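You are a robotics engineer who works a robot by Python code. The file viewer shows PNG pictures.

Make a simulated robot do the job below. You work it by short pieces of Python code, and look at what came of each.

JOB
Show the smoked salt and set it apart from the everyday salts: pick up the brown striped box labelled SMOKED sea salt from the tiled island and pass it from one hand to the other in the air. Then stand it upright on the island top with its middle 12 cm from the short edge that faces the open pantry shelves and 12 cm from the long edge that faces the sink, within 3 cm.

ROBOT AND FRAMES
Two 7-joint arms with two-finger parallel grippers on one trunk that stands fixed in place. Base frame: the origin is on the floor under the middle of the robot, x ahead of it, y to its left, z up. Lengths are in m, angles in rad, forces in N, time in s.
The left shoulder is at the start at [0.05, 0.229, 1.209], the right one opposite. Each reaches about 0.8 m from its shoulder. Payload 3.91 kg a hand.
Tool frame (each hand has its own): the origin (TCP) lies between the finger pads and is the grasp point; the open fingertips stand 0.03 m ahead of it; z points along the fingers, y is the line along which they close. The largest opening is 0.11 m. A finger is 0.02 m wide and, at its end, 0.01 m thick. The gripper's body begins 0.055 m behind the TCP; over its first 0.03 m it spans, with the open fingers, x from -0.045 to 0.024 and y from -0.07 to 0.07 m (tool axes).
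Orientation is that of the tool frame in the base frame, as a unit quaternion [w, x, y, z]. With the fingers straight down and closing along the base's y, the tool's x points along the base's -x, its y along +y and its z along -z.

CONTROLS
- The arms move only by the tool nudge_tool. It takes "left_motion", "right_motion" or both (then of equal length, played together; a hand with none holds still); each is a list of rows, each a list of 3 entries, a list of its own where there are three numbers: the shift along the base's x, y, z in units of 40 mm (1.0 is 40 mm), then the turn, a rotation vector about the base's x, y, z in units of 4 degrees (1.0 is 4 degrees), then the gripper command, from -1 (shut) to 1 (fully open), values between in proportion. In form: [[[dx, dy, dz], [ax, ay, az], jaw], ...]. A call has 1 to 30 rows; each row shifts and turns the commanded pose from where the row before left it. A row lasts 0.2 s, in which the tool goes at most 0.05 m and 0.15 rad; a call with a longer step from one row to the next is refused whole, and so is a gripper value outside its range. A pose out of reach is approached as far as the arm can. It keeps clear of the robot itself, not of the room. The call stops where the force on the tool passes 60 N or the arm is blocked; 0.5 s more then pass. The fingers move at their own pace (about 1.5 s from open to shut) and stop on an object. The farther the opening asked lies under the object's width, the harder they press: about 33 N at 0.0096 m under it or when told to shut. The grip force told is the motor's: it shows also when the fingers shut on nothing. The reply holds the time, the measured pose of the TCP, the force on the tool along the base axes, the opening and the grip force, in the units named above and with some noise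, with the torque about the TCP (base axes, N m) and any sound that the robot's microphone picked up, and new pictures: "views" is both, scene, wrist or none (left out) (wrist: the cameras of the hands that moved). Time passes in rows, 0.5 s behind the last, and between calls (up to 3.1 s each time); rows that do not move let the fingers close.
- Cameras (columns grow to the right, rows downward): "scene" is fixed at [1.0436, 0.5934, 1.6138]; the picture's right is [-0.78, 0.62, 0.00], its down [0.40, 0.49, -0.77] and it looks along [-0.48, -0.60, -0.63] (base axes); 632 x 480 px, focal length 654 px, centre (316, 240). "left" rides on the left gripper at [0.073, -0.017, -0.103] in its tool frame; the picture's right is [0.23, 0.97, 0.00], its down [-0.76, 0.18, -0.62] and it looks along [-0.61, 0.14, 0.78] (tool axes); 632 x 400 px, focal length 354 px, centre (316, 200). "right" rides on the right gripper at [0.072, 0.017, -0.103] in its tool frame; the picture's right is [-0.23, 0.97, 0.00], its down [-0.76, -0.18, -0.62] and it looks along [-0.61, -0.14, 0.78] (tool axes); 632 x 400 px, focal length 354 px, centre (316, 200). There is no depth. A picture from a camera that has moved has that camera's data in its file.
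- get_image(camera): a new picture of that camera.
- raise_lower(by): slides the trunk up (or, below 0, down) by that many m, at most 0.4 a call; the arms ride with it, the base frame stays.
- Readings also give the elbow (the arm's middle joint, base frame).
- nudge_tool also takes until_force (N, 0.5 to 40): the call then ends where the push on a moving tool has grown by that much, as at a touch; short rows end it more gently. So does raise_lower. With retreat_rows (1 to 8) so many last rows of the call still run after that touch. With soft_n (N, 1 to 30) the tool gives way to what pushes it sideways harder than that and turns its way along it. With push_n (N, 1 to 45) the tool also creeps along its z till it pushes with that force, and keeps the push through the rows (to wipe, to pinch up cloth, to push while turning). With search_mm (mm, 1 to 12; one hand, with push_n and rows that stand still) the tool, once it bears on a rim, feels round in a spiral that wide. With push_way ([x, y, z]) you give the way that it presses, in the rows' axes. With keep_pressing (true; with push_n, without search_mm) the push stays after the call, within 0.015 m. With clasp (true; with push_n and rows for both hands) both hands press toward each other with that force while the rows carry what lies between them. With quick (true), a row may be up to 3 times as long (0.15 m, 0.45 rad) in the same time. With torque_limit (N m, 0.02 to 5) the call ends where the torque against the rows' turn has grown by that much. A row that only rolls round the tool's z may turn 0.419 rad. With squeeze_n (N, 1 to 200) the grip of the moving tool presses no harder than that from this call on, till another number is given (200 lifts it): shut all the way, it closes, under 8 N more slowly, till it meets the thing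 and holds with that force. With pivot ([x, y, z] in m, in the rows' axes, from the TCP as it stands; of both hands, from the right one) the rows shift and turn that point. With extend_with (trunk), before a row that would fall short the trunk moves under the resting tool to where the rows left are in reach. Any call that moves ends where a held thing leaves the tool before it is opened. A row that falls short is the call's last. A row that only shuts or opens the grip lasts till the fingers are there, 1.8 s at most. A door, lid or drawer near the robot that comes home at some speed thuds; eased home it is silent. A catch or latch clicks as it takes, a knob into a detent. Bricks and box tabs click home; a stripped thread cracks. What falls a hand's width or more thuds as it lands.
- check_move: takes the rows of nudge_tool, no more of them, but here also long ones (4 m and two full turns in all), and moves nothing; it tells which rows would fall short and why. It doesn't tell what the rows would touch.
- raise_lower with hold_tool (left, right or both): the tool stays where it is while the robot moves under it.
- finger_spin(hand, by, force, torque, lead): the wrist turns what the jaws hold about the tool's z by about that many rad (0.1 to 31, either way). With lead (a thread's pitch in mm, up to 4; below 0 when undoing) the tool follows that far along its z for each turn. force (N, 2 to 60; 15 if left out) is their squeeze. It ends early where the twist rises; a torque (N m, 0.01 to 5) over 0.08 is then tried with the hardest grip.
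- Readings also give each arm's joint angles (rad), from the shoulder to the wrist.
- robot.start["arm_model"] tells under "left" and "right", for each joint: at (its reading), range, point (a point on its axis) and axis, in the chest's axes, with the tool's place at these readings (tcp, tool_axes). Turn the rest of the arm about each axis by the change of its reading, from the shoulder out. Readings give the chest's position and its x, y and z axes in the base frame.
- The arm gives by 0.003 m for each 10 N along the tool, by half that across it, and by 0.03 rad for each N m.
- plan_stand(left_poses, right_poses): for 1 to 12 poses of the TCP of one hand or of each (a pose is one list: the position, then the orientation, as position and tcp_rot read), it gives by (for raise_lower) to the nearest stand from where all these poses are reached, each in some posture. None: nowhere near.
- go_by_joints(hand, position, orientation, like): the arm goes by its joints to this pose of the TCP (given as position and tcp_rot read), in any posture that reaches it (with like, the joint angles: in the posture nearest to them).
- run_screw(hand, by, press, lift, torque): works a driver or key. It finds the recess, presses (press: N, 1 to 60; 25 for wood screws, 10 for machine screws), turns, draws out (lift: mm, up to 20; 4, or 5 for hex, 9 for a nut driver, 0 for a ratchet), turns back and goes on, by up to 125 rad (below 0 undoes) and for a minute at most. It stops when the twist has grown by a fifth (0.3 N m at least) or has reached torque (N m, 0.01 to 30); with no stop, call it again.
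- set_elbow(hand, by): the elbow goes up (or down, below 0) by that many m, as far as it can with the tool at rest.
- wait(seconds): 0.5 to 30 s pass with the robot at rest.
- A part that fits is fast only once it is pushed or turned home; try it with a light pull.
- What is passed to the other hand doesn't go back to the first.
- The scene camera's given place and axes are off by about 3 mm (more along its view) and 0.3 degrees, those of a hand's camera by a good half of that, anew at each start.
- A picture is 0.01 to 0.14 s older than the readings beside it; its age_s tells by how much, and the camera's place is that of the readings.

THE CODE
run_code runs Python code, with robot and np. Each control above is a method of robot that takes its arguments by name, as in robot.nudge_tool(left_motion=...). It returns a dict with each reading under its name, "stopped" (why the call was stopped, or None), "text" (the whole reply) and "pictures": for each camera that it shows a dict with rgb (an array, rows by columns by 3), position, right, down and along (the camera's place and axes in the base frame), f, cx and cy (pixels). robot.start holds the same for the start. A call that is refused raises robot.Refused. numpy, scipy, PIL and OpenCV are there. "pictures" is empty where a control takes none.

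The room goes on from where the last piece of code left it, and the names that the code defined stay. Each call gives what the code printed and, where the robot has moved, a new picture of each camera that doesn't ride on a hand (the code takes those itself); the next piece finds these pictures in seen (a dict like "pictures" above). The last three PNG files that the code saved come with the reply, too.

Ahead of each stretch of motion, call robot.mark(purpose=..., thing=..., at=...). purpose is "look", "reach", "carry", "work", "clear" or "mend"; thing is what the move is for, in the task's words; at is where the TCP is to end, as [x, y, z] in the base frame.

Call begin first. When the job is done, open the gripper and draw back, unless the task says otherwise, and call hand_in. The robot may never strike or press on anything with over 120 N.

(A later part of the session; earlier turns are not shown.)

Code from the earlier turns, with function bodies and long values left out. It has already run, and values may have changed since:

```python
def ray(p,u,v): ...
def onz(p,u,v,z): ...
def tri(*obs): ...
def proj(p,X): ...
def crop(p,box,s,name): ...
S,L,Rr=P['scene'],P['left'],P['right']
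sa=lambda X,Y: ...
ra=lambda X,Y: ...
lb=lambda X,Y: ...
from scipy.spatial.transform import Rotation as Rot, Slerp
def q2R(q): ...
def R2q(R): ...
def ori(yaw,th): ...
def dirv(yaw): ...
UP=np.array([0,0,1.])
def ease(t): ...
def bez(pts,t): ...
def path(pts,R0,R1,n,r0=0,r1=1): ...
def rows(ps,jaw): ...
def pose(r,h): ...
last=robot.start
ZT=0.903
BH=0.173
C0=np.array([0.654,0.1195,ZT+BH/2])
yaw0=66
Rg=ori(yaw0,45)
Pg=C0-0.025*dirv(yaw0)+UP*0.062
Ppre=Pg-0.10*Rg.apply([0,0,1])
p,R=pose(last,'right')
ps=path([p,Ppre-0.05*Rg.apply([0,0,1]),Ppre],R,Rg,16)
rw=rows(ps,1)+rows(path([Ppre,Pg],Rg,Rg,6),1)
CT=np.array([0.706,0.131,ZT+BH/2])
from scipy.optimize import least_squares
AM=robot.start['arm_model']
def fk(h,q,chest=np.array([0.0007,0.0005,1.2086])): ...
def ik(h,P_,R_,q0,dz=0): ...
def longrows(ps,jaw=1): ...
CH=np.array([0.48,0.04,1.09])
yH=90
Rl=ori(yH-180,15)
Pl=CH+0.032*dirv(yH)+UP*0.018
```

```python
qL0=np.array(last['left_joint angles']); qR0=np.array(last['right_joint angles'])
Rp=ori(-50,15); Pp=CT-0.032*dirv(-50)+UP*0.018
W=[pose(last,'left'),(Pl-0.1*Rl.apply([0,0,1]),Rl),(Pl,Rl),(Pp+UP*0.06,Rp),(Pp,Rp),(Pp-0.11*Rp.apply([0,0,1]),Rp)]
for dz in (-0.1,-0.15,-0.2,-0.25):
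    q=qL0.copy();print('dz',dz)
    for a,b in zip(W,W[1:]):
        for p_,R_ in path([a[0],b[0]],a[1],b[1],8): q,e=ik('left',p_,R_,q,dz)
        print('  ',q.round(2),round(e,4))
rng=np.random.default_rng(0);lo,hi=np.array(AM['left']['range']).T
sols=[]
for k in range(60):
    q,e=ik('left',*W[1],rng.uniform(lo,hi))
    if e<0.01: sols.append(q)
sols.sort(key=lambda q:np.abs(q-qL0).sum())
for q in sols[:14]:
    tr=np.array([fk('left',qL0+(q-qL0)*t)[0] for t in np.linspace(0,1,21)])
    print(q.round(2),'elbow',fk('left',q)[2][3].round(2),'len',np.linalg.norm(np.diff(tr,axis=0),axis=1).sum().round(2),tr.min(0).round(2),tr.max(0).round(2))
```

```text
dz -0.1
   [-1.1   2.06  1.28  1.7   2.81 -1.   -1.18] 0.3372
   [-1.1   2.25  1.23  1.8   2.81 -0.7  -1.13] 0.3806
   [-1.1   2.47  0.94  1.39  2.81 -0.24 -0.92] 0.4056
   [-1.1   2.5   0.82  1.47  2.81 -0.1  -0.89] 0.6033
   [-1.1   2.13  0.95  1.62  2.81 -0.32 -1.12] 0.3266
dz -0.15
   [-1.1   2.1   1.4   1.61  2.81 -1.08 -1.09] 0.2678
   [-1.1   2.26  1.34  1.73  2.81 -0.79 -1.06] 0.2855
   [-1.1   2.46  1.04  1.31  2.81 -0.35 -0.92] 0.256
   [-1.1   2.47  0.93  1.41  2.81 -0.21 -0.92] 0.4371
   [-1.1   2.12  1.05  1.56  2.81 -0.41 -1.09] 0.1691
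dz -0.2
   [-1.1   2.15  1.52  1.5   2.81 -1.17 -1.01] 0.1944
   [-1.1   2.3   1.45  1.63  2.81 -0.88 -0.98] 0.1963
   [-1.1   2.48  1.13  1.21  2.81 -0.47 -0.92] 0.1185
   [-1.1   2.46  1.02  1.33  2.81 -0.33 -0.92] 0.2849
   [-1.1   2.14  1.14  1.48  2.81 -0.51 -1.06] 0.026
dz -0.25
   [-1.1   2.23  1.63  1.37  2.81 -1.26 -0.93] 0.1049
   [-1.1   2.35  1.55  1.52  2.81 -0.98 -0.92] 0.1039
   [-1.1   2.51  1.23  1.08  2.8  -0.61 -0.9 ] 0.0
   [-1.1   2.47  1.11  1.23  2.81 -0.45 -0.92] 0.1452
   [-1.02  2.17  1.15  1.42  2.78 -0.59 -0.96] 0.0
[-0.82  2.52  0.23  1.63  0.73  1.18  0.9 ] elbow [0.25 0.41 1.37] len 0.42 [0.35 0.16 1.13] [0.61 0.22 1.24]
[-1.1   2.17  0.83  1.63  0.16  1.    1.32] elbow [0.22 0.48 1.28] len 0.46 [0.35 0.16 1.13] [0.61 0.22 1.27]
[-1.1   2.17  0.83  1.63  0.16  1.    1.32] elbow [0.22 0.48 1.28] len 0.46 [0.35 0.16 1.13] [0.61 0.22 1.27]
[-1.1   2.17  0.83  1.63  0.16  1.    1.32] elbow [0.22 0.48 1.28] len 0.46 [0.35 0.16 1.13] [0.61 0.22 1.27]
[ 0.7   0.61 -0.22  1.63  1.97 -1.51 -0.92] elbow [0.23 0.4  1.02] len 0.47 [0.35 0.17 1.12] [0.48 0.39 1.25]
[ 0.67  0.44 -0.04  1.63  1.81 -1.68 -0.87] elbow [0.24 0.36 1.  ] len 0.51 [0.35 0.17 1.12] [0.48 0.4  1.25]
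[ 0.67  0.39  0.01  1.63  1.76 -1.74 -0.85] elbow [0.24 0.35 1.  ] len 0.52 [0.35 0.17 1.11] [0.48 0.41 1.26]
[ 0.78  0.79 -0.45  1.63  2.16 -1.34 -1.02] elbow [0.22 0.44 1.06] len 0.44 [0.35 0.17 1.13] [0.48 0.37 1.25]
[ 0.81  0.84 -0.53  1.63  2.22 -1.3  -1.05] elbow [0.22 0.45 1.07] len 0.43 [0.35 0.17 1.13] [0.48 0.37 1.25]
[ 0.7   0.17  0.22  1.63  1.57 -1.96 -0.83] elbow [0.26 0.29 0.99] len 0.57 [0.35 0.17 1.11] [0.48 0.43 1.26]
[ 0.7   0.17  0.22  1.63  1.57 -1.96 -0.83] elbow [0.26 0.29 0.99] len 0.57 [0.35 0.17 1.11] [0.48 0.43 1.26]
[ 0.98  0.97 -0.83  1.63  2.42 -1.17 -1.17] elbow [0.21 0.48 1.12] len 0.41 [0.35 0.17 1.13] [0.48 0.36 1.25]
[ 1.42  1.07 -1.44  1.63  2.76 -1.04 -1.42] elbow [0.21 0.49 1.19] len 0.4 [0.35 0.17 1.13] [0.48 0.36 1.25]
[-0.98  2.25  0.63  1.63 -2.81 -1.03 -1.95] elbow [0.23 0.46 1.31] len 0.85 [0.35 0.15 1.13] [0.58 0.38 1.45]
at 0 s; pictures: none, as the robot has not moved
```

```python
qlike=np.array([0.8,0.82,-0.5,1.63,2.2,-1.32,-1.04])
q,e=ik('left',*W[1],qlike)
for t in np.linspace(0,1,9):
    p_,R_,_=fk('left',qL0+(q-qL0)*t);print(p_.round(3),R_.apply([0,0,1]).round(2))
for a,b in zip(W[1:],W[2:]):
    for p_,R_ in path([a[0],b[0]],a[1],b[1],8): q,e=ik('left',p_,R_,q)
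    print('  ',q.round(2),round(e,4),fk('left',q)[2][3])
robot.mark(purpose='reach',thing='brown striped box of SMOKED sea salt',at=Pg.tolist())
last=robot.nudge_tool(right_motion=rows(ps,1),views='wrist')
print(last['text'])
def show(p,name,s=2): crop(p,(0,0,p['rgb'].shape[1],p['rgb'].shape[0]),s,name)
R1=last['pictures']['right'];show(R1,'r1.png')
```

```text
[0.354 0.221 1.24 ] [ 0. -0. -1.]
[0.366 0.279 1.249] [ 0.08 -0.16 -0.98]
[0.372 0.329 1.243] [ 0.16 -0.33 -0.93]
[0.38  0.362 1.223] [ 0.23 -0.49 -0.84]
[0.394 0.372 1.194] [ 0.27 -0.64 -0.72]
[0.415 0.357 1.164] [ 0.27 -0.77 -0.58]
[0.442 0.316 1.141] [ 0.22 -0.87 -0.45]
[0.466 0.251 1.131] [ 0.13 -0.93 -0.34]
[0.48  0.169 1.134] [-0.   -0.97 -0.26]
   [ 0.82  0.66 -0.64  1.7   2.03 -1.13 -0.95] 0.0 [0.2461 0.409  1.047 ]
   [ 0.95  0.53 -0.68  1.18  1.72 -0.73 -0.87] 0.0 [0.2826 0.3752 1.062 ]
   [ 0.86  0.47 -0.64  1.09  1.78 -0.71 -1.06] 0.0 [0.2743 0.3602 1.0372]
   [ 0.68  0.77 -0.53  1.42  1.87 -0.75 -0.97] 0.0 [0.208  0.4387 1.0414]
time: 3.5
left_position: [0.3533, 0.2217, 1.2408]
left_tcp_rot: [0.001, 0.0, 1.0, -0.001]
left_ft_force: [-0.7, 0.5, -1.4]
left_torque: [0.05, -0.01, 0.01]
left_gripper_width: 0.11
left_finger_force: 0.1
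left_joint angles: [-0.452, 2.309, 0.958, 1.951, 2.306, -1.616, 0.908]
left_elbow: [0.1562, 0.4492, 1.4033]
right_position: [0.6153, 0.0319, 1.1212]
right_tcp_rot: [0.32, -0.501, 0.776, 0.21]
right_ft_force: [0.7, 0.2, 0.6]
right_torque: [-0.01, -0.01, 0.02]
right_gripper_width: 0.1101
right_finger_force: 0.1
right_joint angles: [1.504, 0.284, -1.285, 1.159, 1.653, -1.042, -0.344]
right_elbow: [0.3514, -0.3, 1.1928]
right joints allow a turn about the tool's z of: [3.316, -2.618]
trunk travel left (down, up): [-0.429, 0.074]
chest position: [0.0007, 0.0005, 1.2088]
chest axes: [[1.0, 0.0, 0.0], [0.0, 1.0, 0.0], [0.0, 0.0, 1.0]]
at 4 s; pictures: scene, r1.png
```

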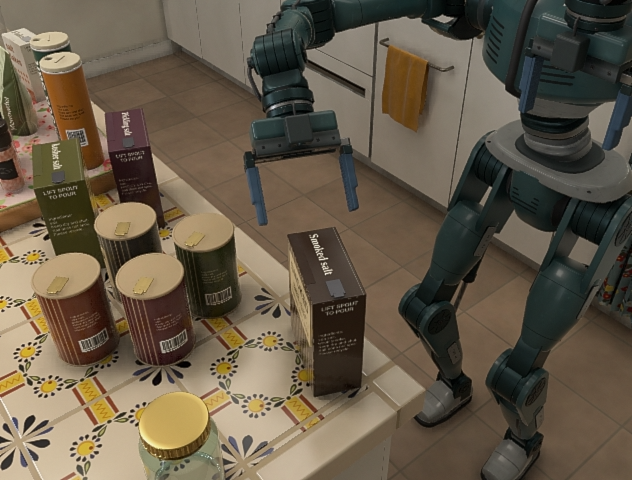

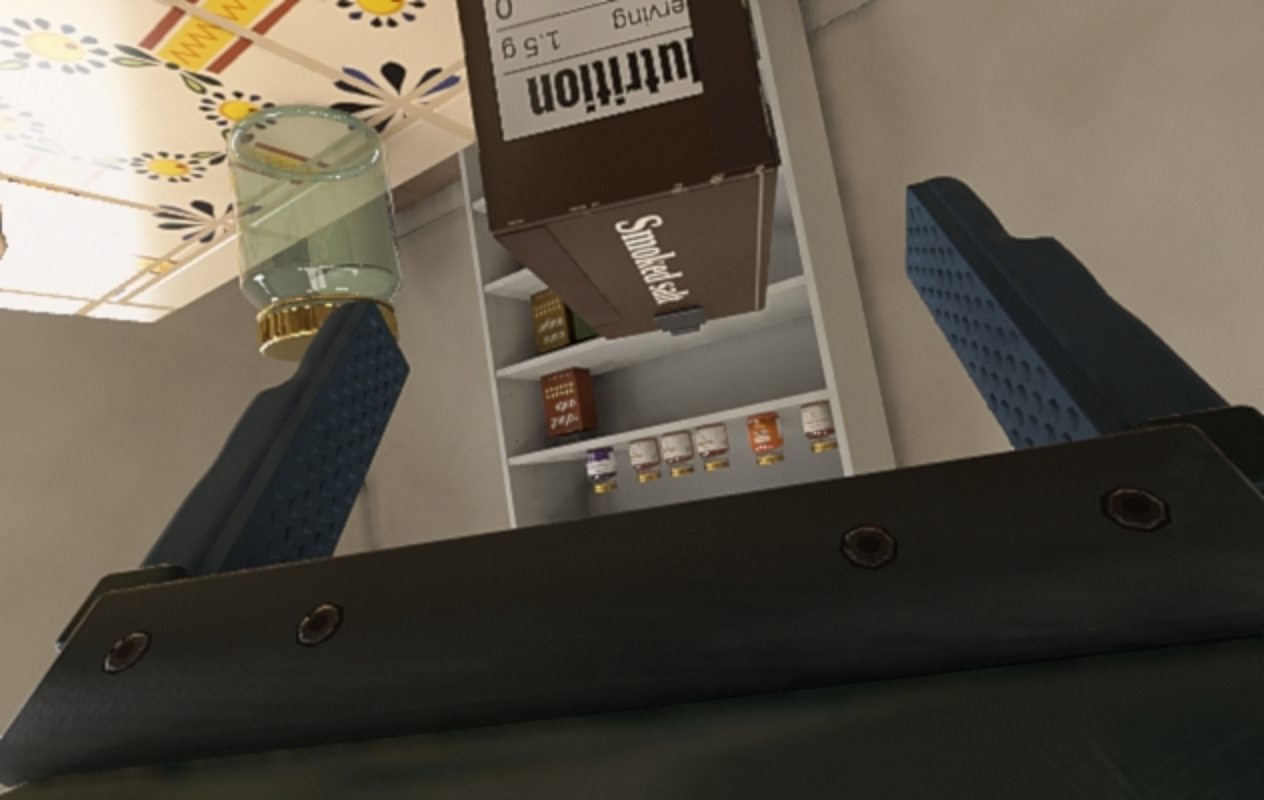

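```python
r1=lambda X,Y:(R1,X/2,Y/2)
T={}
for n,a,b in (('A',(528,470),(766,309)),('B',(262,518),(606,338)),('C',(137,172),(491,233)),('D',(375,136),(780,163))):
    T[n],e=tri(sa(*a),r1(*b));print(n,T[n],e,onz(*r1(*b),1.076))
print(np.mean(list(T.values()),0))
d=T['A']+T['B']-T['C']-T['D'];print(np.degrees(np.arctan2(d[1],d[0])),np.linalg.norm(d)/2)
print('far corner',onz(*r1(156,322),ZT))
# fit a box to all views
def corners(c,yaw,w,t,h):
    d=dirv(yaw);n=dirv(yaw-90)
    return {k+s:np.array(c)+a*w/2*d+b*t/2*n+e*h/2*UP for k,a,b in(('A',1,-1),('B',1,1),('C',-1,1),('D',-1,-1)) for s,e in(('t',1),('b',-1))}
obsS={'At':sa(528,470),'Bt':sa(262,518),'Ct':sa(137,172),'Dt':sa(375,136),'Ab':sa(503,937),'Bb':sa(271,984)}
obsH=[('At',r1(766,309)),('Bt',r1(606,338)),('Ct',r1(491,233)),('Dt',r1(780,163)),('Ab',lb(862,512)),('Db',lb(392,255)),('Db',ra(372,425))]
def f(x):
    K=corners(x[:3],*x[3:7]);r=[]
    for k,(p,u,v) in obsS.items(): r+=list((proj(p,K[k]+x[7:10])-[u,v])/0.5)
    for k,(p,u,v) in obsH: r+=list((proj(p,K[k])-[u,v])/2.5)
    return np.r_[r,x[7:10]/0.005]
s=least_squares(f,np.r_[C0,66,.131,.064,.173,0,0,0]);print(s.x,s.fun.round(1))
```

```text
A [0.6534 0.1991 1.081 ] [np.float64(0.0005756285781872201), np.float64(0.0005756285781871501)] [0.6612 0.2216 1.076 ]
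B [0.7131 0.1714 1.0803] [np.float64(0.0012499029344599935), np.float64(0.0012499029344600248)] [0.7248 0.1867 1.076 ]
C [0.6592 0.0497 1.0793] [np.float64(0.0019390504812792908), np.float64(0.0019390504812792162)] [0.6665 0.0551 1.076 ]
D [0.5983 0.0771 1.0781] [np.float64(0.000291381924651984), np.float64(0.00029138192465204103)] [0.5995 0.0823 1.076 ]
[0.656  0.1243 1.0797]
65.87124336592541 0.13348337178998881
far corner [1.301  0.2588 0.903 ]
[ 0.6527  0.1168  0.9954 66.1015  0.1324  0.0647  0.1735  0.0004  0.0057
 -0.0054] [ 1.1 -0.1  1.1  0.6  0.4  0.3  0.1 -0.8 -1.4 -0.8 -1.7  0.5 -0.2 -0.5
  0.3  0.   0.3 -0.3 -0.5  0.6  0.4 -0.5  0.1 -0.5  0.  -0.3  0.1  1.1
 -1.1]
at 4 s; pictures: none, as the robot has not moved
```

```python
BW,BT,BH=0.1324,0.0647,0.1735
C0=np.array([0.654,0.120,1.080-BH/2])
Pg=C0-0.025*dirv(66)+UP*(BH/2-0.024)
p,R=pose(last,'right')
rw=rows(path([p,Pg],R,Rg,7),[1,1,1,.9,.8,.7,.6])+[[[0,0,0],[0,0,0],-1]]*3
robot.mark(purpose='reach',thing='brown striped box of SMOKED sea salt',at=Pg.tolist())
last=robot.nudge_tool(right_motion=rw,views='wrist')
print(last['text'])
R2=last['pictures']['right'];show(R2,'r2.png')
```

```text
time: 6.4
left_position: [0.353, 0.2219, 1.2409]
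left_tcp_rot: [0.002, 0.0, 1.0, -0.001]
left_ft_force: [0.1, 0.8, -0.2]
left_mean force: [0.13, 0.04, 0.1]
left_torque: [-0.01, 0.03, 0.01]
left_gripper_width: 0.11
left_finger_force: 0.0
left_joint angles: [-0.452, 2.309, 0.958, 1.951, 2.307, -1.616, 0.908]
left_elbow: [0.1562, 0.4492, 1.4033]
right_position: [0.6442, 0.0986, 1.0565]
right_tcp_rot: [0.322, -0.505, 0.773, 0.209]
right_ft_force: [-3.0, 0.3, -0.6]
right_mean force: [-2.2, 0.82, -0.03]
right_torque: [0.01, 0.02, 0.02]
right_gripper_width: 0.0659
right_finger_force: 32.9
right_joint angles: [1.421, 0.019, -1.286, 0.805, 1.618, -0.948, -0.508]
right_elbow: [0.3584, -0.2166, 1.1688]
right joints allow a turn about the tool's z of: [3.491, -2.443]
trunk travel left (down, up): [-0.429, 0.074]
chest position: [0.0005, 0.0006, 1.2088]
chest axes: [[1.0, 0.0, 0.0003], [0.0, 1.0, -0.0001], [-0.0003, 0.0001, 1.0]]
at 6 s; pictures: scene, r2.png
```

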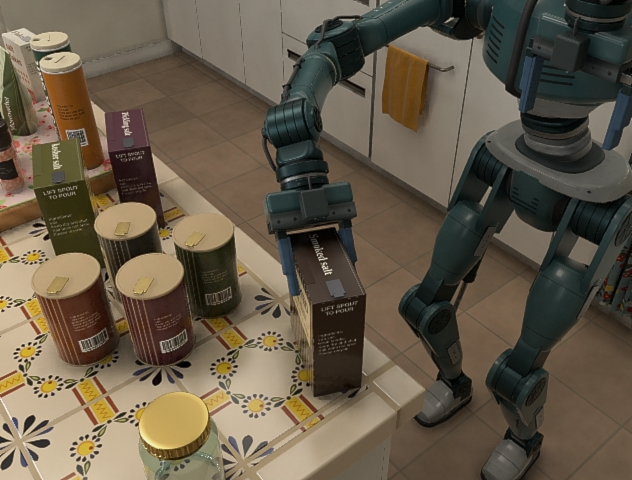

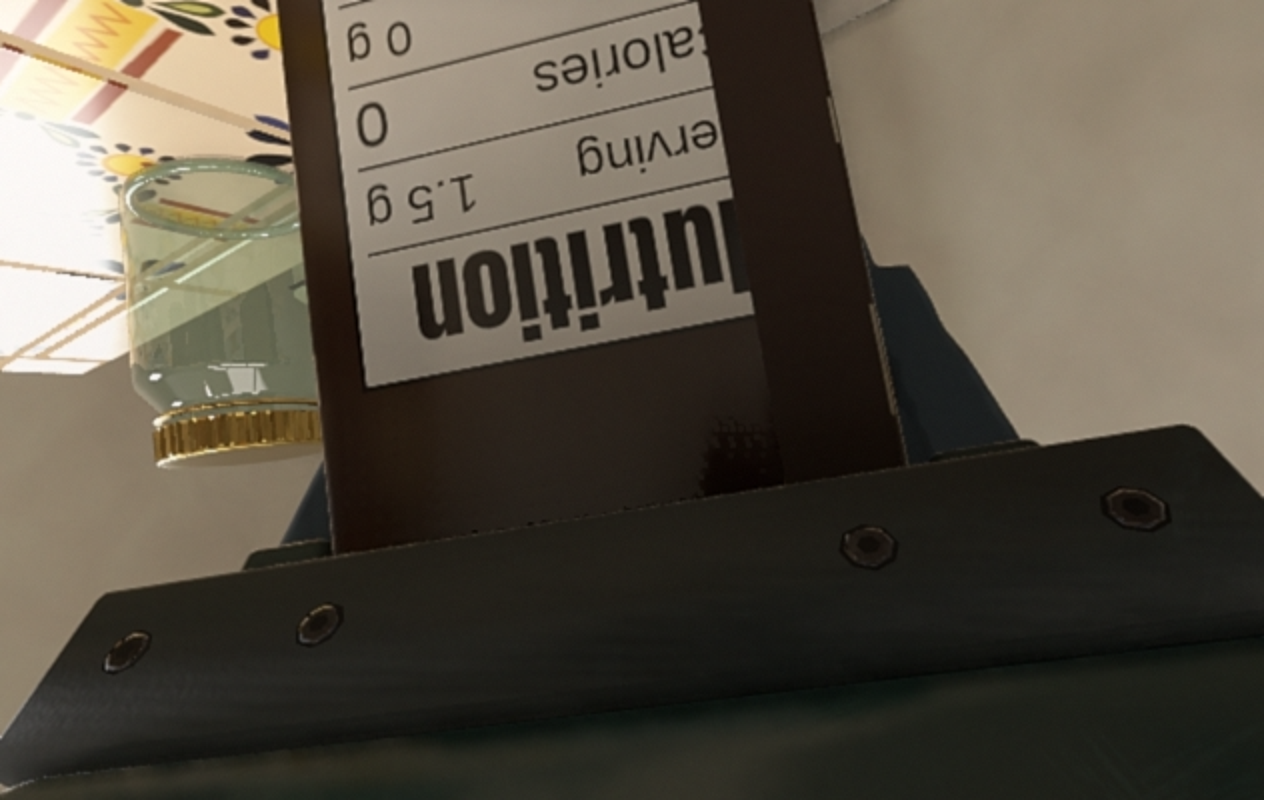

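```python
Pg_m,Rg_m=pose(last,'right')
CH=np.array([0.50,0.04,1.09]);yH=90
PrH=CH-0.025*dirv(yH)+UP*(BH/2-0.024);RrH=ori(yH,45)
robot.mark(purpose='carry',thing='brown striped box of SMOKED sea salt',at=PrH.tolist())
last=robot.nudge_tool(right_motion=rows(path([Pg_m,Pg_m+UP*0.045],Rg,Rg,6),-1),views='wrist')
print(last['text'])
R3=last['pictures']['right'];show(R3,'r3.png')
```

```text
time: 8.7
left_position: [0.3551, 0.2211, 1.24]
left_tcp_rot: [0.001, 0.0, 1.0, -0.001]
left_ft_force: [-0.8, 0.4, 0.4]
left_torque: [-0.02, 0.01, 0.01]
left_gripper_width: 0.11
left_finger_force: 0.1
left_joint angles: [-0.452, 2.309, 0.958, 1.95, 2.307, -1.618, 0.906]
left_elbow: [0.1562, 0.4492, 1.4033]
right_position: [0.6447, 0.0976, 1.1015]
right_tcp_rot: [0.318, -0.506, 0.774, 0.207]
right_ft_force: [0.2, 0.3, -14.0]
right_torque: [-0.27, 0.11, -0.04]
right_gripper_width: 0.0659
right_finger_force: 33.0
right_joint angles: [1.513, 0.017, -1.299, 0.803, 1.667, -1.009, -0.469]
right_elbow: [0.3596, -0.2147, 1.1947]
right joints allow a turn about the tool's z of: [3.491, -2.443]
trunk travel left (down, up): [-0.429, 0.074]
chest position: [0.0004, 0.0002, 1.2091]
chest axes: [[1.0, 0.0, -0.0015], [0.0, 1.0, -0.0003], [0.0015, 0.0003, 1.0]]
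at 9 s; pictures: scene, r3.png
```

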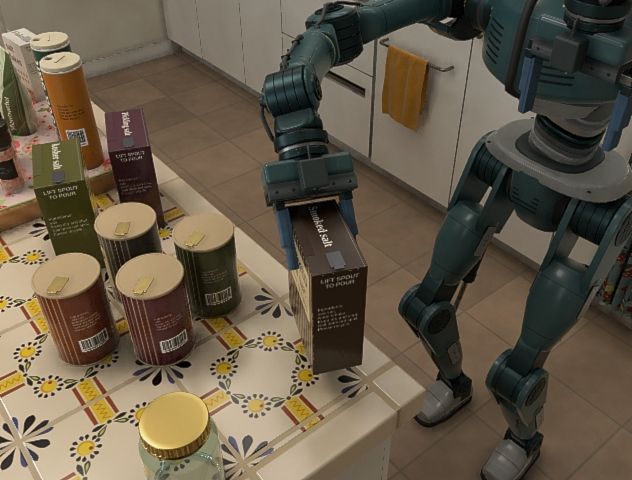

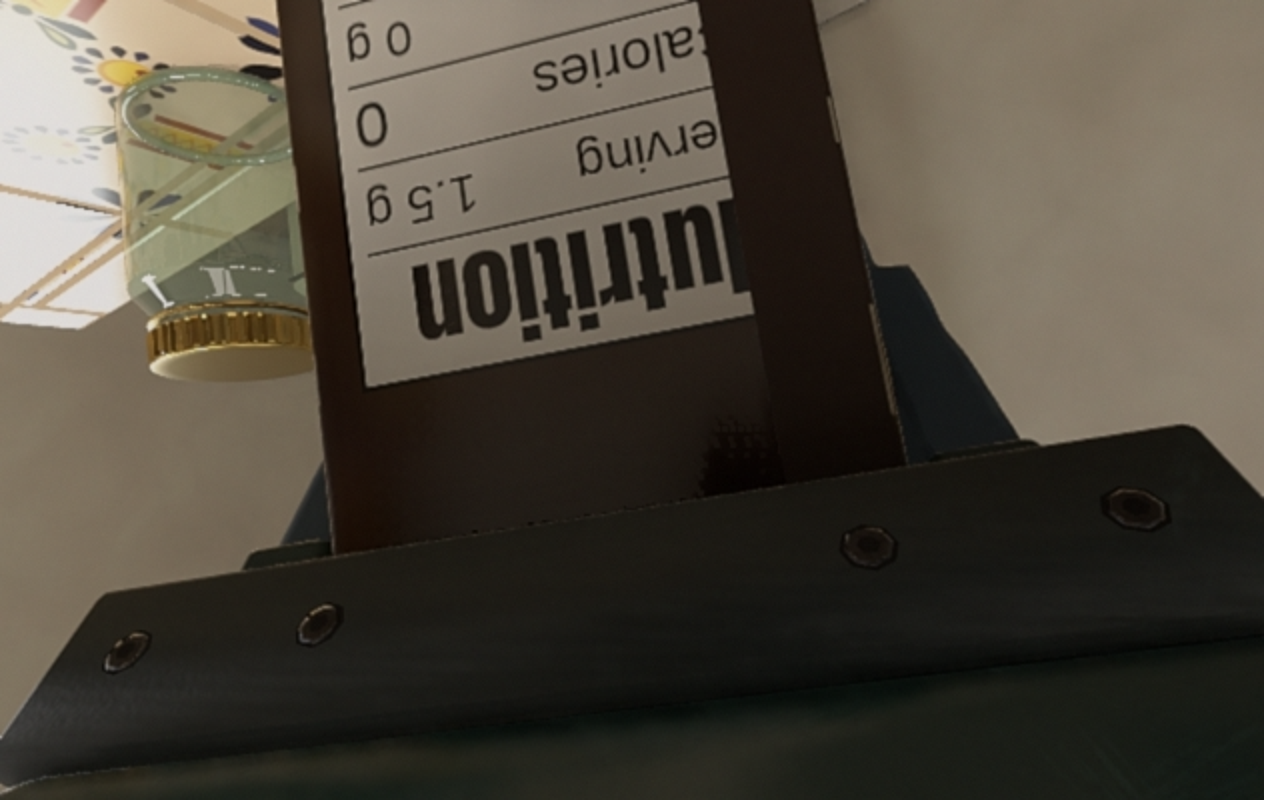

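```python
p,R=pose(last,'right')
rw=rows(path([p,p+np.array([-0.03,-0.015,0.045]),PrH],R,RrH,12),-1)
print(robot.check_move(right_motion=rw+rows(path([PrH,PrH-0.12*RrH.apply([0,0,1])],RrH,RrH,6),-1))['text'])
last=robot.nudge_tool(right_motion=rw,views='both')
print(last['text'])
R4=last['pictures']['right'];show(R4,'r4.png')
S4=last['pictures']['scene'];crop(S4,(240,40,460,280),5,'a.png')
```

```text
every row is in reach
time: 11.7
left_position: [0.3547, 0.2208, 1.2397]
left_tcp_rot: [0.001, 0.0, 1.0, -0.001]
left_ft_force: [1.9, 0.0, -0.6]
left_torque: [0.02, 0.02, 0.01]
left_gripper_width: 0.11
left_finger_force: 0.0
left_joint angles: [-0.452, 2.309, 0.958, 1.951, 2.306, -1.616, 0.908]
left_elbow: [0.1561, 0.4472, 1.4049]
right_position: [0.5003, 0.0148, 1.1546]
right_tcp_rot: [-0.272, 0.654, -0.652, -0.272]
right_ft_force: [-0.1, 1.2, -14.0]
right_torque: [-0.26, -0.03, -0.02]
right_gripper_width: 0.0659
right_finger_force: 33.1
right_joint angles: [1.464, 0.464, -1.166, 1.529, 1.854, -1.236, -0.545]
right_elbow: [0.3339, -0.3497, 1.1894]
right joints allow a turn about the tool's z of: [4.014, -2.443]
trunk travel left (down, up): [-0.429, 0.074]
chest position: [0.001, 0.0007, 1.2102]
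chest axes: [[1.0, 0.0, -0.0013], [0.0, 1.0, -0.0002], [0.0013, 0.0002, 1.0]]
at 12 s; pictures: scene, r4.png, a.png
```

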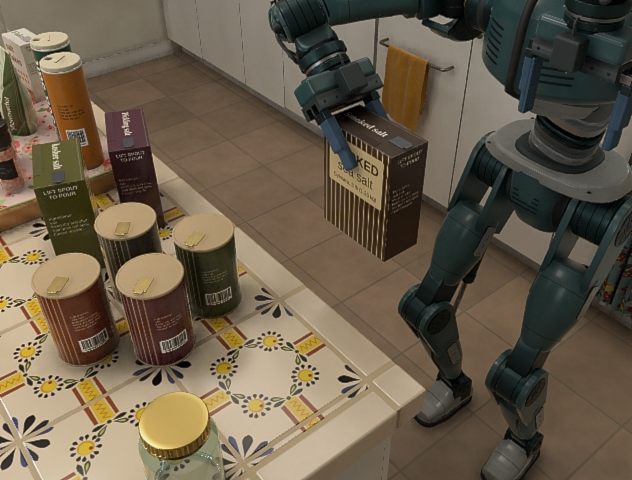

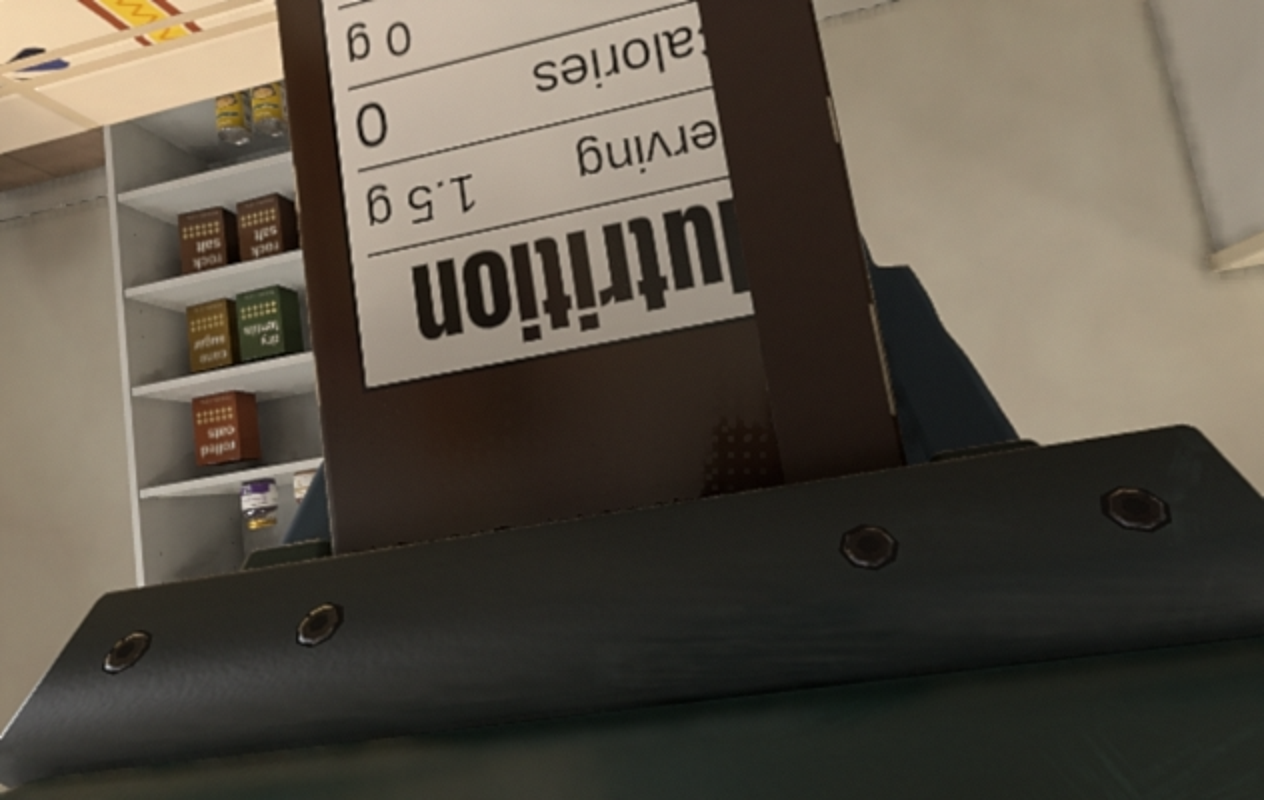

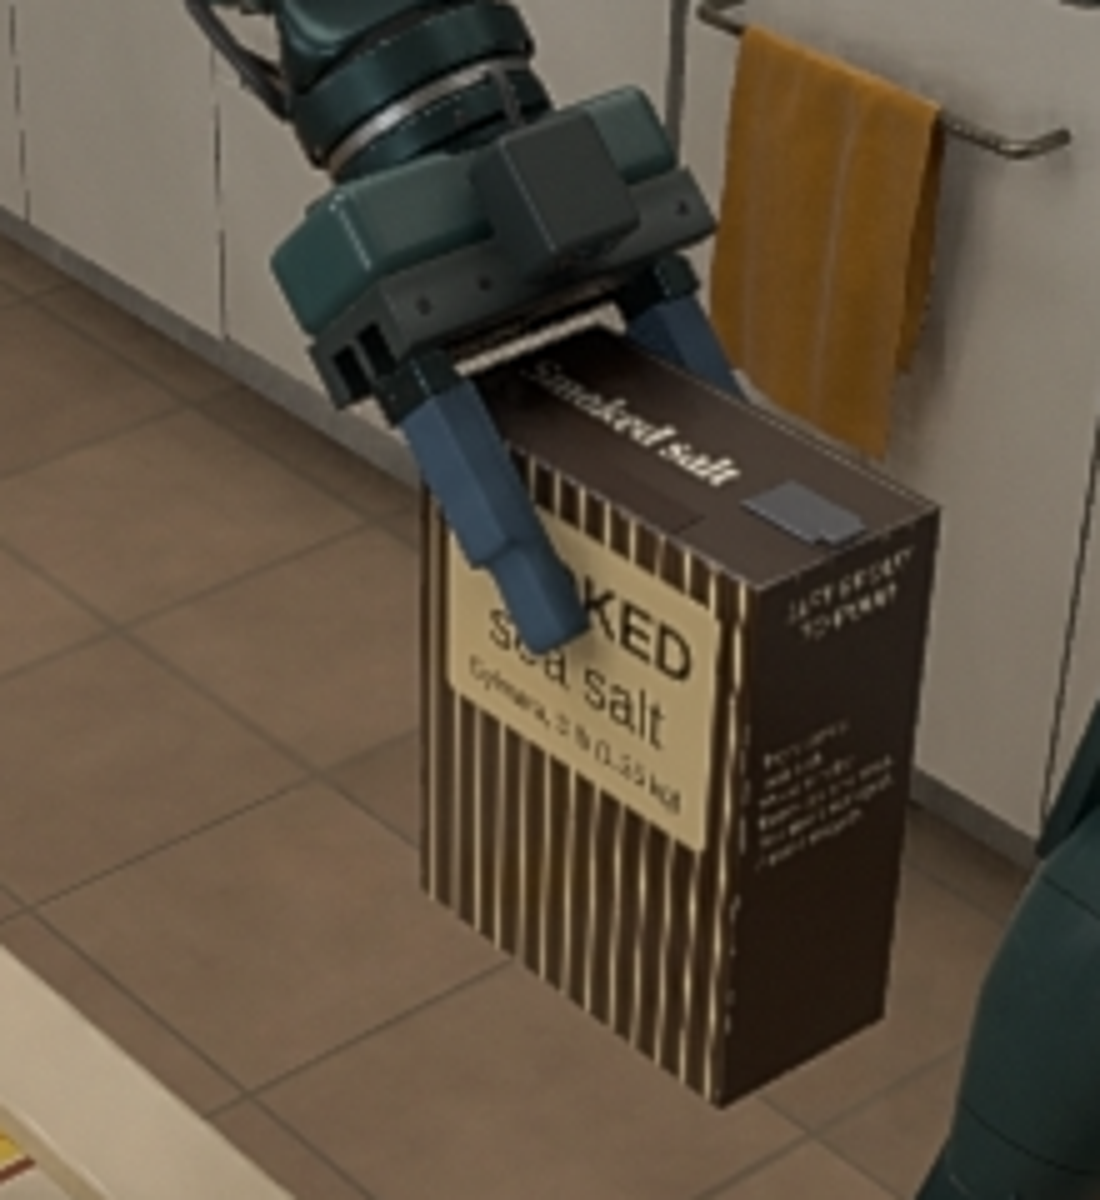

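```python
s4=lambda X,Y:(S4,240+X/5,40+Y/5)
o4={'At':s4(941,506),'Bt':s4(752,590),'Ab':s4(884,1018),'Bb':s4(722,1109),'Cb':s4(422,887)}
off=s.x[7:10]
def f(x):
    K=corners([0.5003,x[0],x[1]],x[2],BW,BT,BH)
    return np.concatenate([proj(p,K[k]+off*0.6)-[u,v] for k,(p,u,v) in o4.items()])
s2=least_squares(f,[0.04,1.09,90]);print(s2.x,s2.fun.round(1))
CHm=np.array([0.5003,0.038,1.092])
Rl=ori(-90,12);Pl=CHm+np.array([0,0.023,0.017]);Plpre=Pl-0.115*Rl.apply([0,0,1])
q,e=ik('left',Plpre,Rl,qlike);print(Pl,Plpre,q,e)
robot.mark(purpose='reach',thing='SMOKED sea salt box held in the right hand',at=Pl.tolist())
last=robot.go_by_joints(hand='left',position=Plpre.tolist(),orientation=R2q(Rl),like=q.tolist())
print(last['text'])
L5=robot.get_image(camera='left')['pictures']['left'];show(L5,'l5.png')
```

```text
[ 0.0383  1.0922 89.4881] [ 0.3 -0.1  1.6 -0.4 -1.2  0.4 -1.4  0.2  0.2  0.1]
[0.5003 0.061  1.109 ] [0.5003 0.1735 1.1329] [ 0.8208  0.768  -0.4982  1.5223  2.2193 -1.3476 -1.0935] 5.2858612505184485e-05
time: 16.9
left_position: [0.4996, 0.1722, 1.1314]
left_tcp_rot: [0.445, 0.55, 0.549, -0.445]
left_ft_force: [-0.6, 0.1, 0.3]
left_torque: [0.02, 0.01, 0.0]
left_gripper_width: 0.11
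left_finger_force: 0.1
left_joint angles: [1.382, 1.026, -1.421, 1.527, 2.819, -1.086, -1.48]
left_elbow: [0.2265, 0.483, 1.1766]
right_position: [0.5, 0.0147, 1.1538]
right_tcp_rot: [-0.272, 0.654, -0.652, -0.272]
right_ft_force: [0.3, -0.8, -14.4]
right_torque: [-0.3, -0.03, -0.04]
right_gripper_width: 0.0659
right_finger_force: 33.0
right_joint angles: [1.47, 0.466, -1.173, 1.529, 1.859, -1.23, -0.546]
right_elbow: [0.3401, -0.3513, 1.185]
trunk travel left (down, up): [-0.429, 0.074]
chest position: [0.0013, 0.0003, 1.2074]
chest axes: [[1.0, 0.0, -0.0011], [0.0, 1.0, -0.0001], [0.0011, 0.0001, 1.0]]
at 17 s; pictures: scene, l5.png
```

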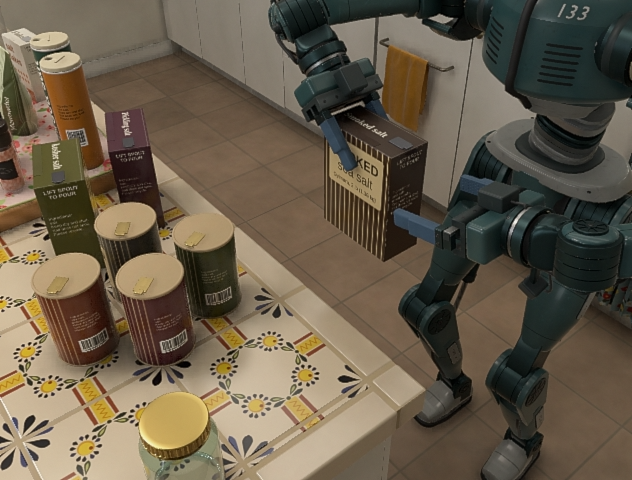

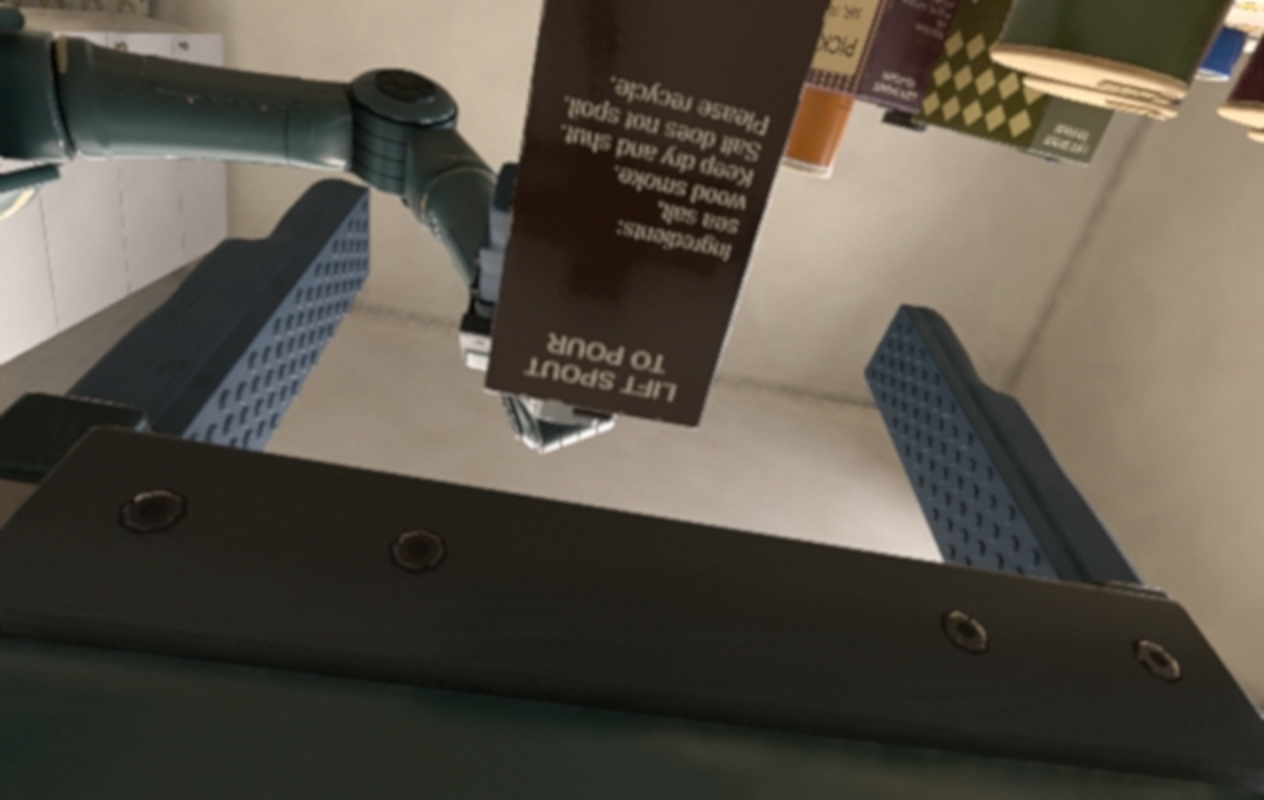

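```python
l5=lambda X,Y:(L5,X/2,Y/2)
print(tri(o4['At'],l5(485,388)),tri(o4['Bt'],l5(698,427)))
def ony(p,u,v,y):
    o,d=ray(p,u,v); return o+d*(y-o[1])/d[1]
for y in (0.1,0.104,0.108): print(y,ony(*l5(485,388),y),ony(*l5(698,427),y),ony(*l5(543,0),y),ony(*l5(830,0),y))
for yw in (-45,-55,-60):
    Rp=ori(yw,12); Pp=np.array([0.706,0.131,0.905+BH/2])-0.023*dirv(yw)+UP*0.017
    W=[pose(last,'left'),(Pl,Rl),(Pp+UP*0.05,Rp),(Pp-UP*0.01,Rp),(Pp-0.12*Rp.apply([0,0,1]),Rp)]
    print(yw,robot.check_move(left_motion=longrows(W))['text'])
crop(seen['scene'],(380,140,632,340),5,'a.png')
print(proj(S,L5['position']+off*0.6)*5-np.array([380,140])*5)
```

```text
(array([0.4707, 0.1086, 1.1758]), [np.float64(0.0007335475030184075), np.float64(0.0007335475030184825)]) (array([0.5348, 0.1068, 1.1759]), [np.float64(0.0008676527051536599), np.float64(0.00086765270515378)])
0.1 [0.4707 0.1    1.1797] [0.5361 0.1    1.18  ] [0.4707 0.1    1.0775] [0.5364 0.1    1.0624]
0.104 [0.4709 0.104  1.1776] [0.535 0.104 1.178] [0.471  0.104  1.0776] [0.5353 0.104  1.0628]
0.108 [0.4712 0.108  1.1756] [0.5339 0.108  1.1759] [0.4713 0.108  1.0777] [0.5342 0.108  1.0633]
-45 every row is in reach
-55 every row is in reach
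-60 every row is in reach
[710.0234 679.6572]
at 17 s; pictures: scene, a.png
```

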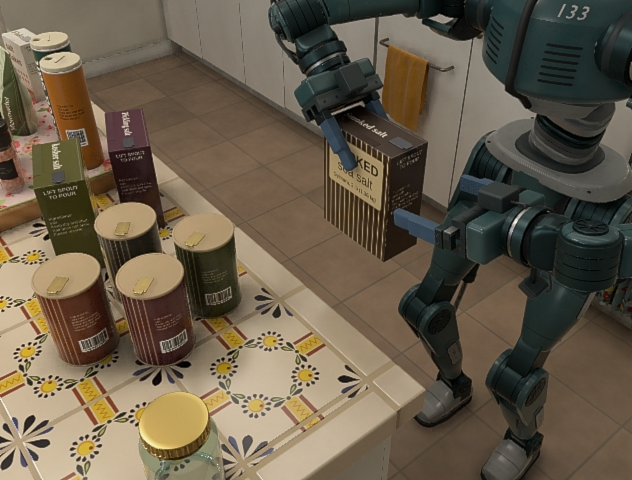

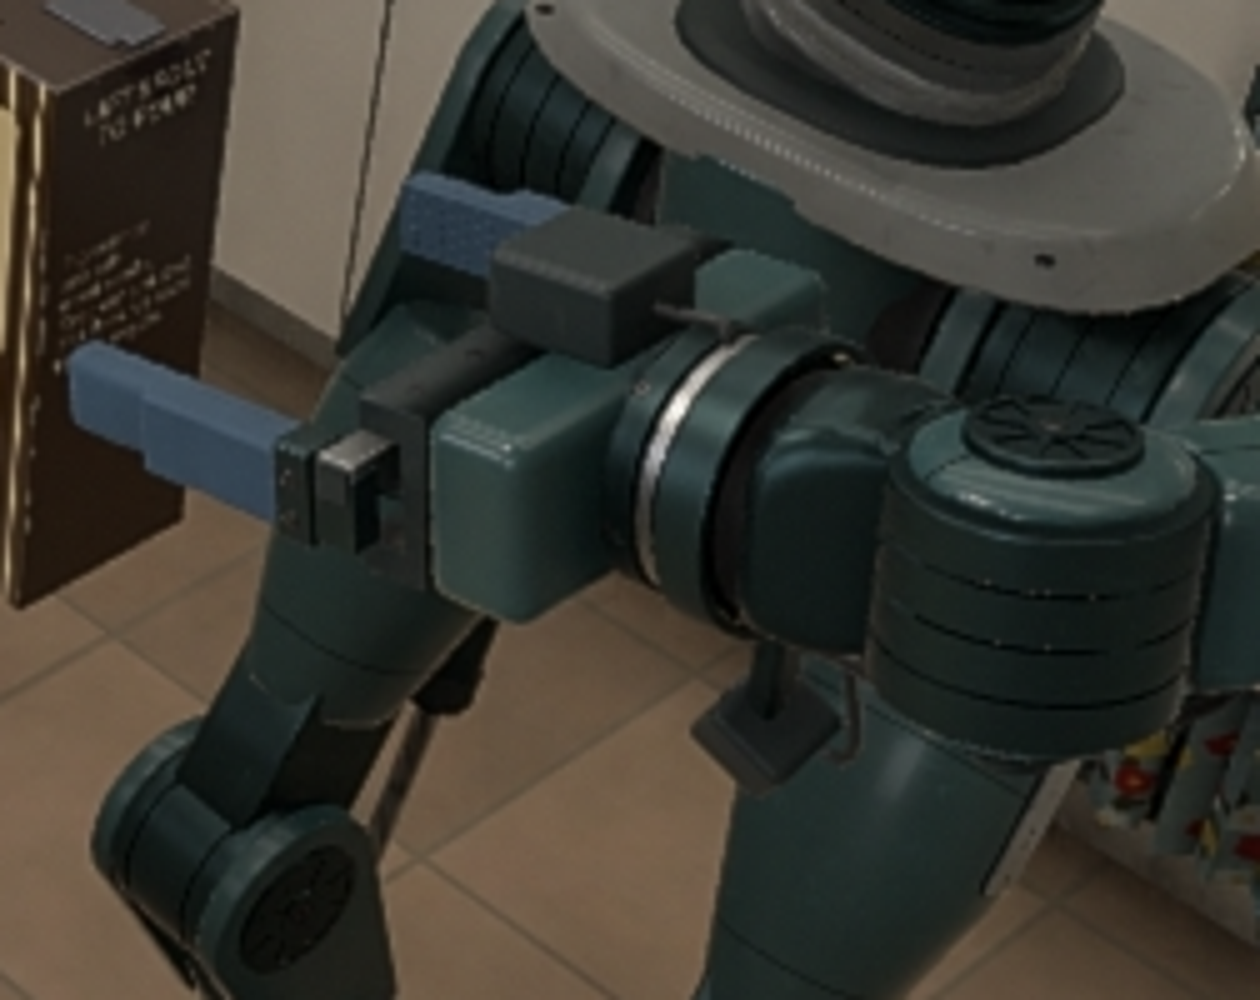

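```python
CHm=np.array([0.5008,0.040,1.0905])
Pl=CHm+np.array([0,0.0235,0.018])
p,R=pose(last,'left')
rw=rows(path([p,Pl],R,Rl,8),[1,1,1,1,.9,.8,.7,.6])+[[[0,0,0],[0,0,0],-1]]*3
robot.mark(purpose='reach',thing='SMOKED sea salt box held in the right hand',at=Pl.tolist())
last=robot.nudge_tool(left_motion=rw,views='both')
print(last['text'])
L6=last['pictures']['left'];show(L6,'l6.png')
S6=last['pictures']['scene'];crop(S6,(280,60,500,280),5,'a.png')
```

```text
time: 20.2
left_position: [0.5003, 0.0643, 1.1081]
left_tcp_rot: [0.444, 0.549, 0.551, -0.446]
left_ft_force: [-2.2, -0.8, 0.1]
left_mean force: [-2.13, -0.53, 0.48]
left_torque: [-0.01, -0.07, -0.11]
left_gripper_width: 0.0659
left_finger_force: 33.0
left_joint angles: [1.134, 0.782, -1.134, 1.597, 2.468, -0.901, -1.236]
left_elbow: [0.2636, 0.4362, 1.1196]
right_position: [0.5, 0.0152, 1.1524]
right_tcp_rot: [-0.273, 0.654, -0.651, -0.271]
right_ft_force: [2.0, 0.2, -13.6]
right_mean force: [2.48, 0.67, -13.28]
right_torque: [-0.26, -0.05, 0.03]
right_gripper_width: 0.0659
right_finger_force: 32.7
right_joint angles: [1.468, 0.466, -1.175, 1.529, 1.857, -1.229, -0.548]
right_elbow: [0.3401, -0.3513, 1.185]
left joints allow a turn about the tool's z of: [1.92, -4.363]
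trunk travel left (down, up): [-0.429, 0.074]
chest position: [0.0011, 0.0007, 1.2096]
chest axes: [[1.0, 0.0, -0.0012], [0.0, 1.0, -0.0001], [0.0012, 0.0001, 1.0]]
at 20 s; pictures: scene, l6.png, a.png
```

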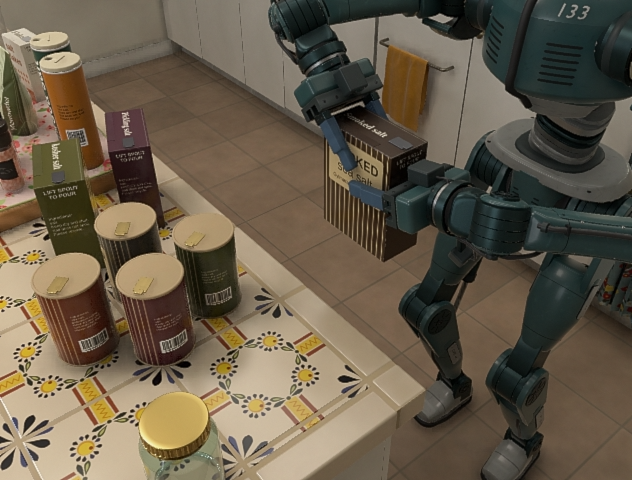

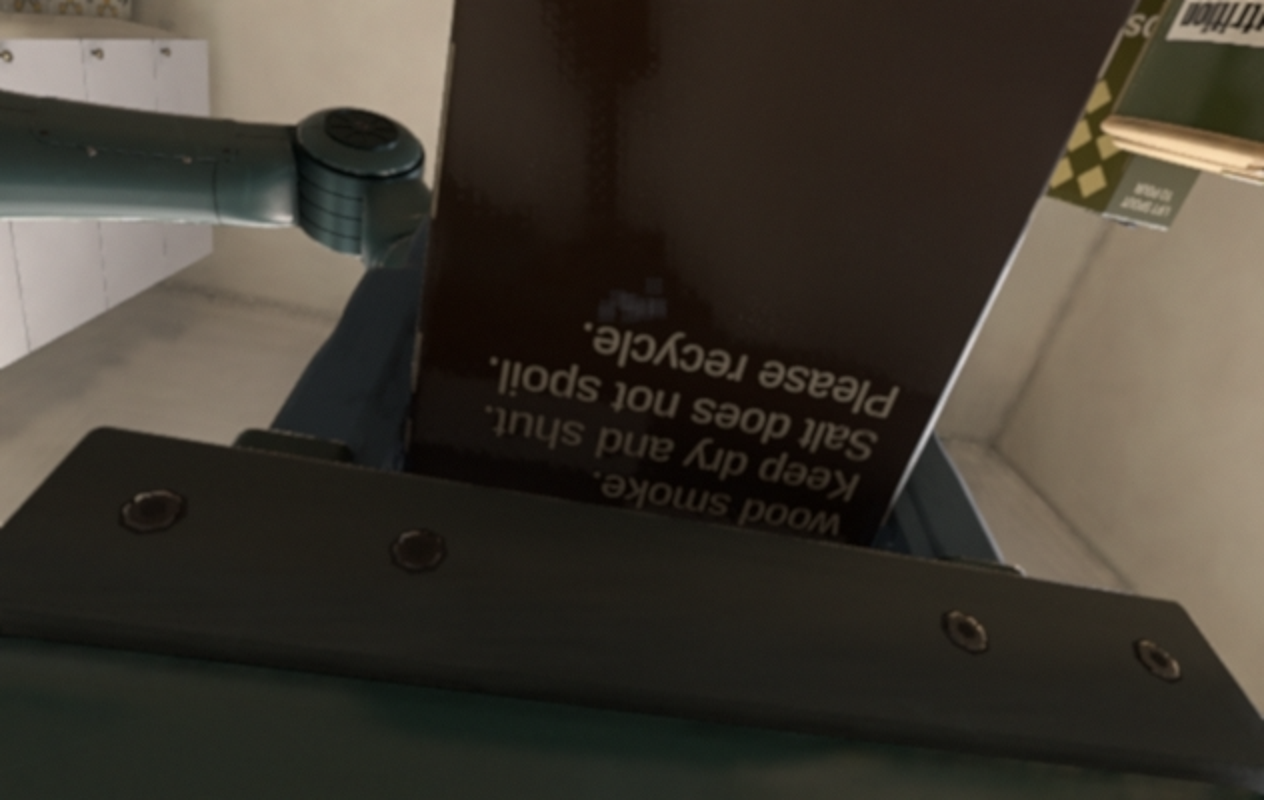

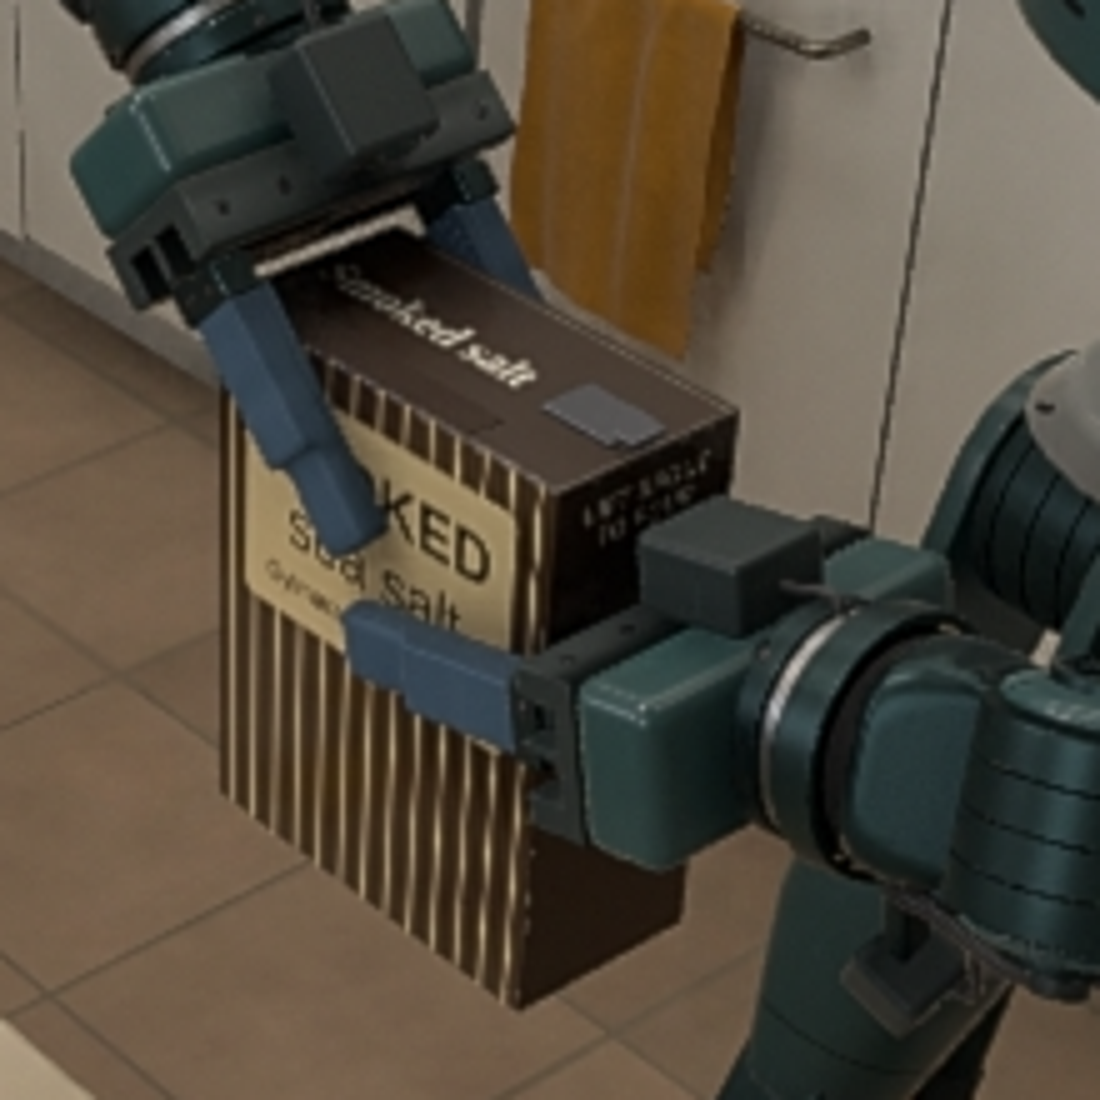

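```python
p,R=pose(last,'right')
Pend=np.array([0.48,-0.115,1.24])
rw=[[[0,0,0],[0,0,0],1]]+rows(path([p,p-0.09*R.apply([0,0,1]),Pend],R,R,8),1)
print(robot.check_move(right_motion=rw)['text'])
robot.mark(purpose='clear',thing='SMOKED sea salt box, now in the left hand',at=Pend.tolist())
last=robot.nudge_tool(right_motion=rw,views='both')
print(last['text'])
R7=last['pictures']['right'];show(R7,'r7.png')
L7=robot.get_image(camera='left')['pictures']['left'];show(L7,'l7.png')
S7=last['pictures']['scene'];crop(S7,(280,60,500,280),5,'a.png')
```

```text
every row is in reach
time: 23.1
left_position: [0.5026, 0.0638, 1.1071]
left_tcp_rot: [0.441, 0.551, 0.553, -0.442]
left_ft_force: [1.0, 0.0, -8.0]
left_torque: [0.4, 0.02, 0.01]
left_gripper_width: 0.0658
left_finger_force: 32.5
left_joint angles: [1.14, 0.782, -1.143, 1.595, 2.454, -0.899, -1.23]
left_elbow: [0.2642, 0.4352, 1.1194]
right_position: [0.4817, -0.1162, 1.2414]
right_tcp_rot: [-0.273, 0.653, -0.652, -0.273]
right_ft_force: [-0.1, 0.0, -0.4]
right_torque: [-0.01, -0.02, 0.0]
right_gripper_width: 0.11
right_finger_force: 0.1
right_joint angles: [1.553, 0.738, -1.005, 1.569, 2.059, -1.496, -0.621]
right_elbow: [0.2944, -0.4267, 1.2167]
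right joints allow a turn about the tool's z of: [3.84, -2.443]
trunk travel left (down, up): [-0.429, 0.074]
chest position: [0.0006, -0.0005, 1.2116]
chest axes: [[1.0, 0.0, -0.0012], [0.0, 1.0, -0.0001], [0.0012, 0.0001, 1.0]]
at 23 s; pictures: scene, r7.png, l7.png, a.png
```

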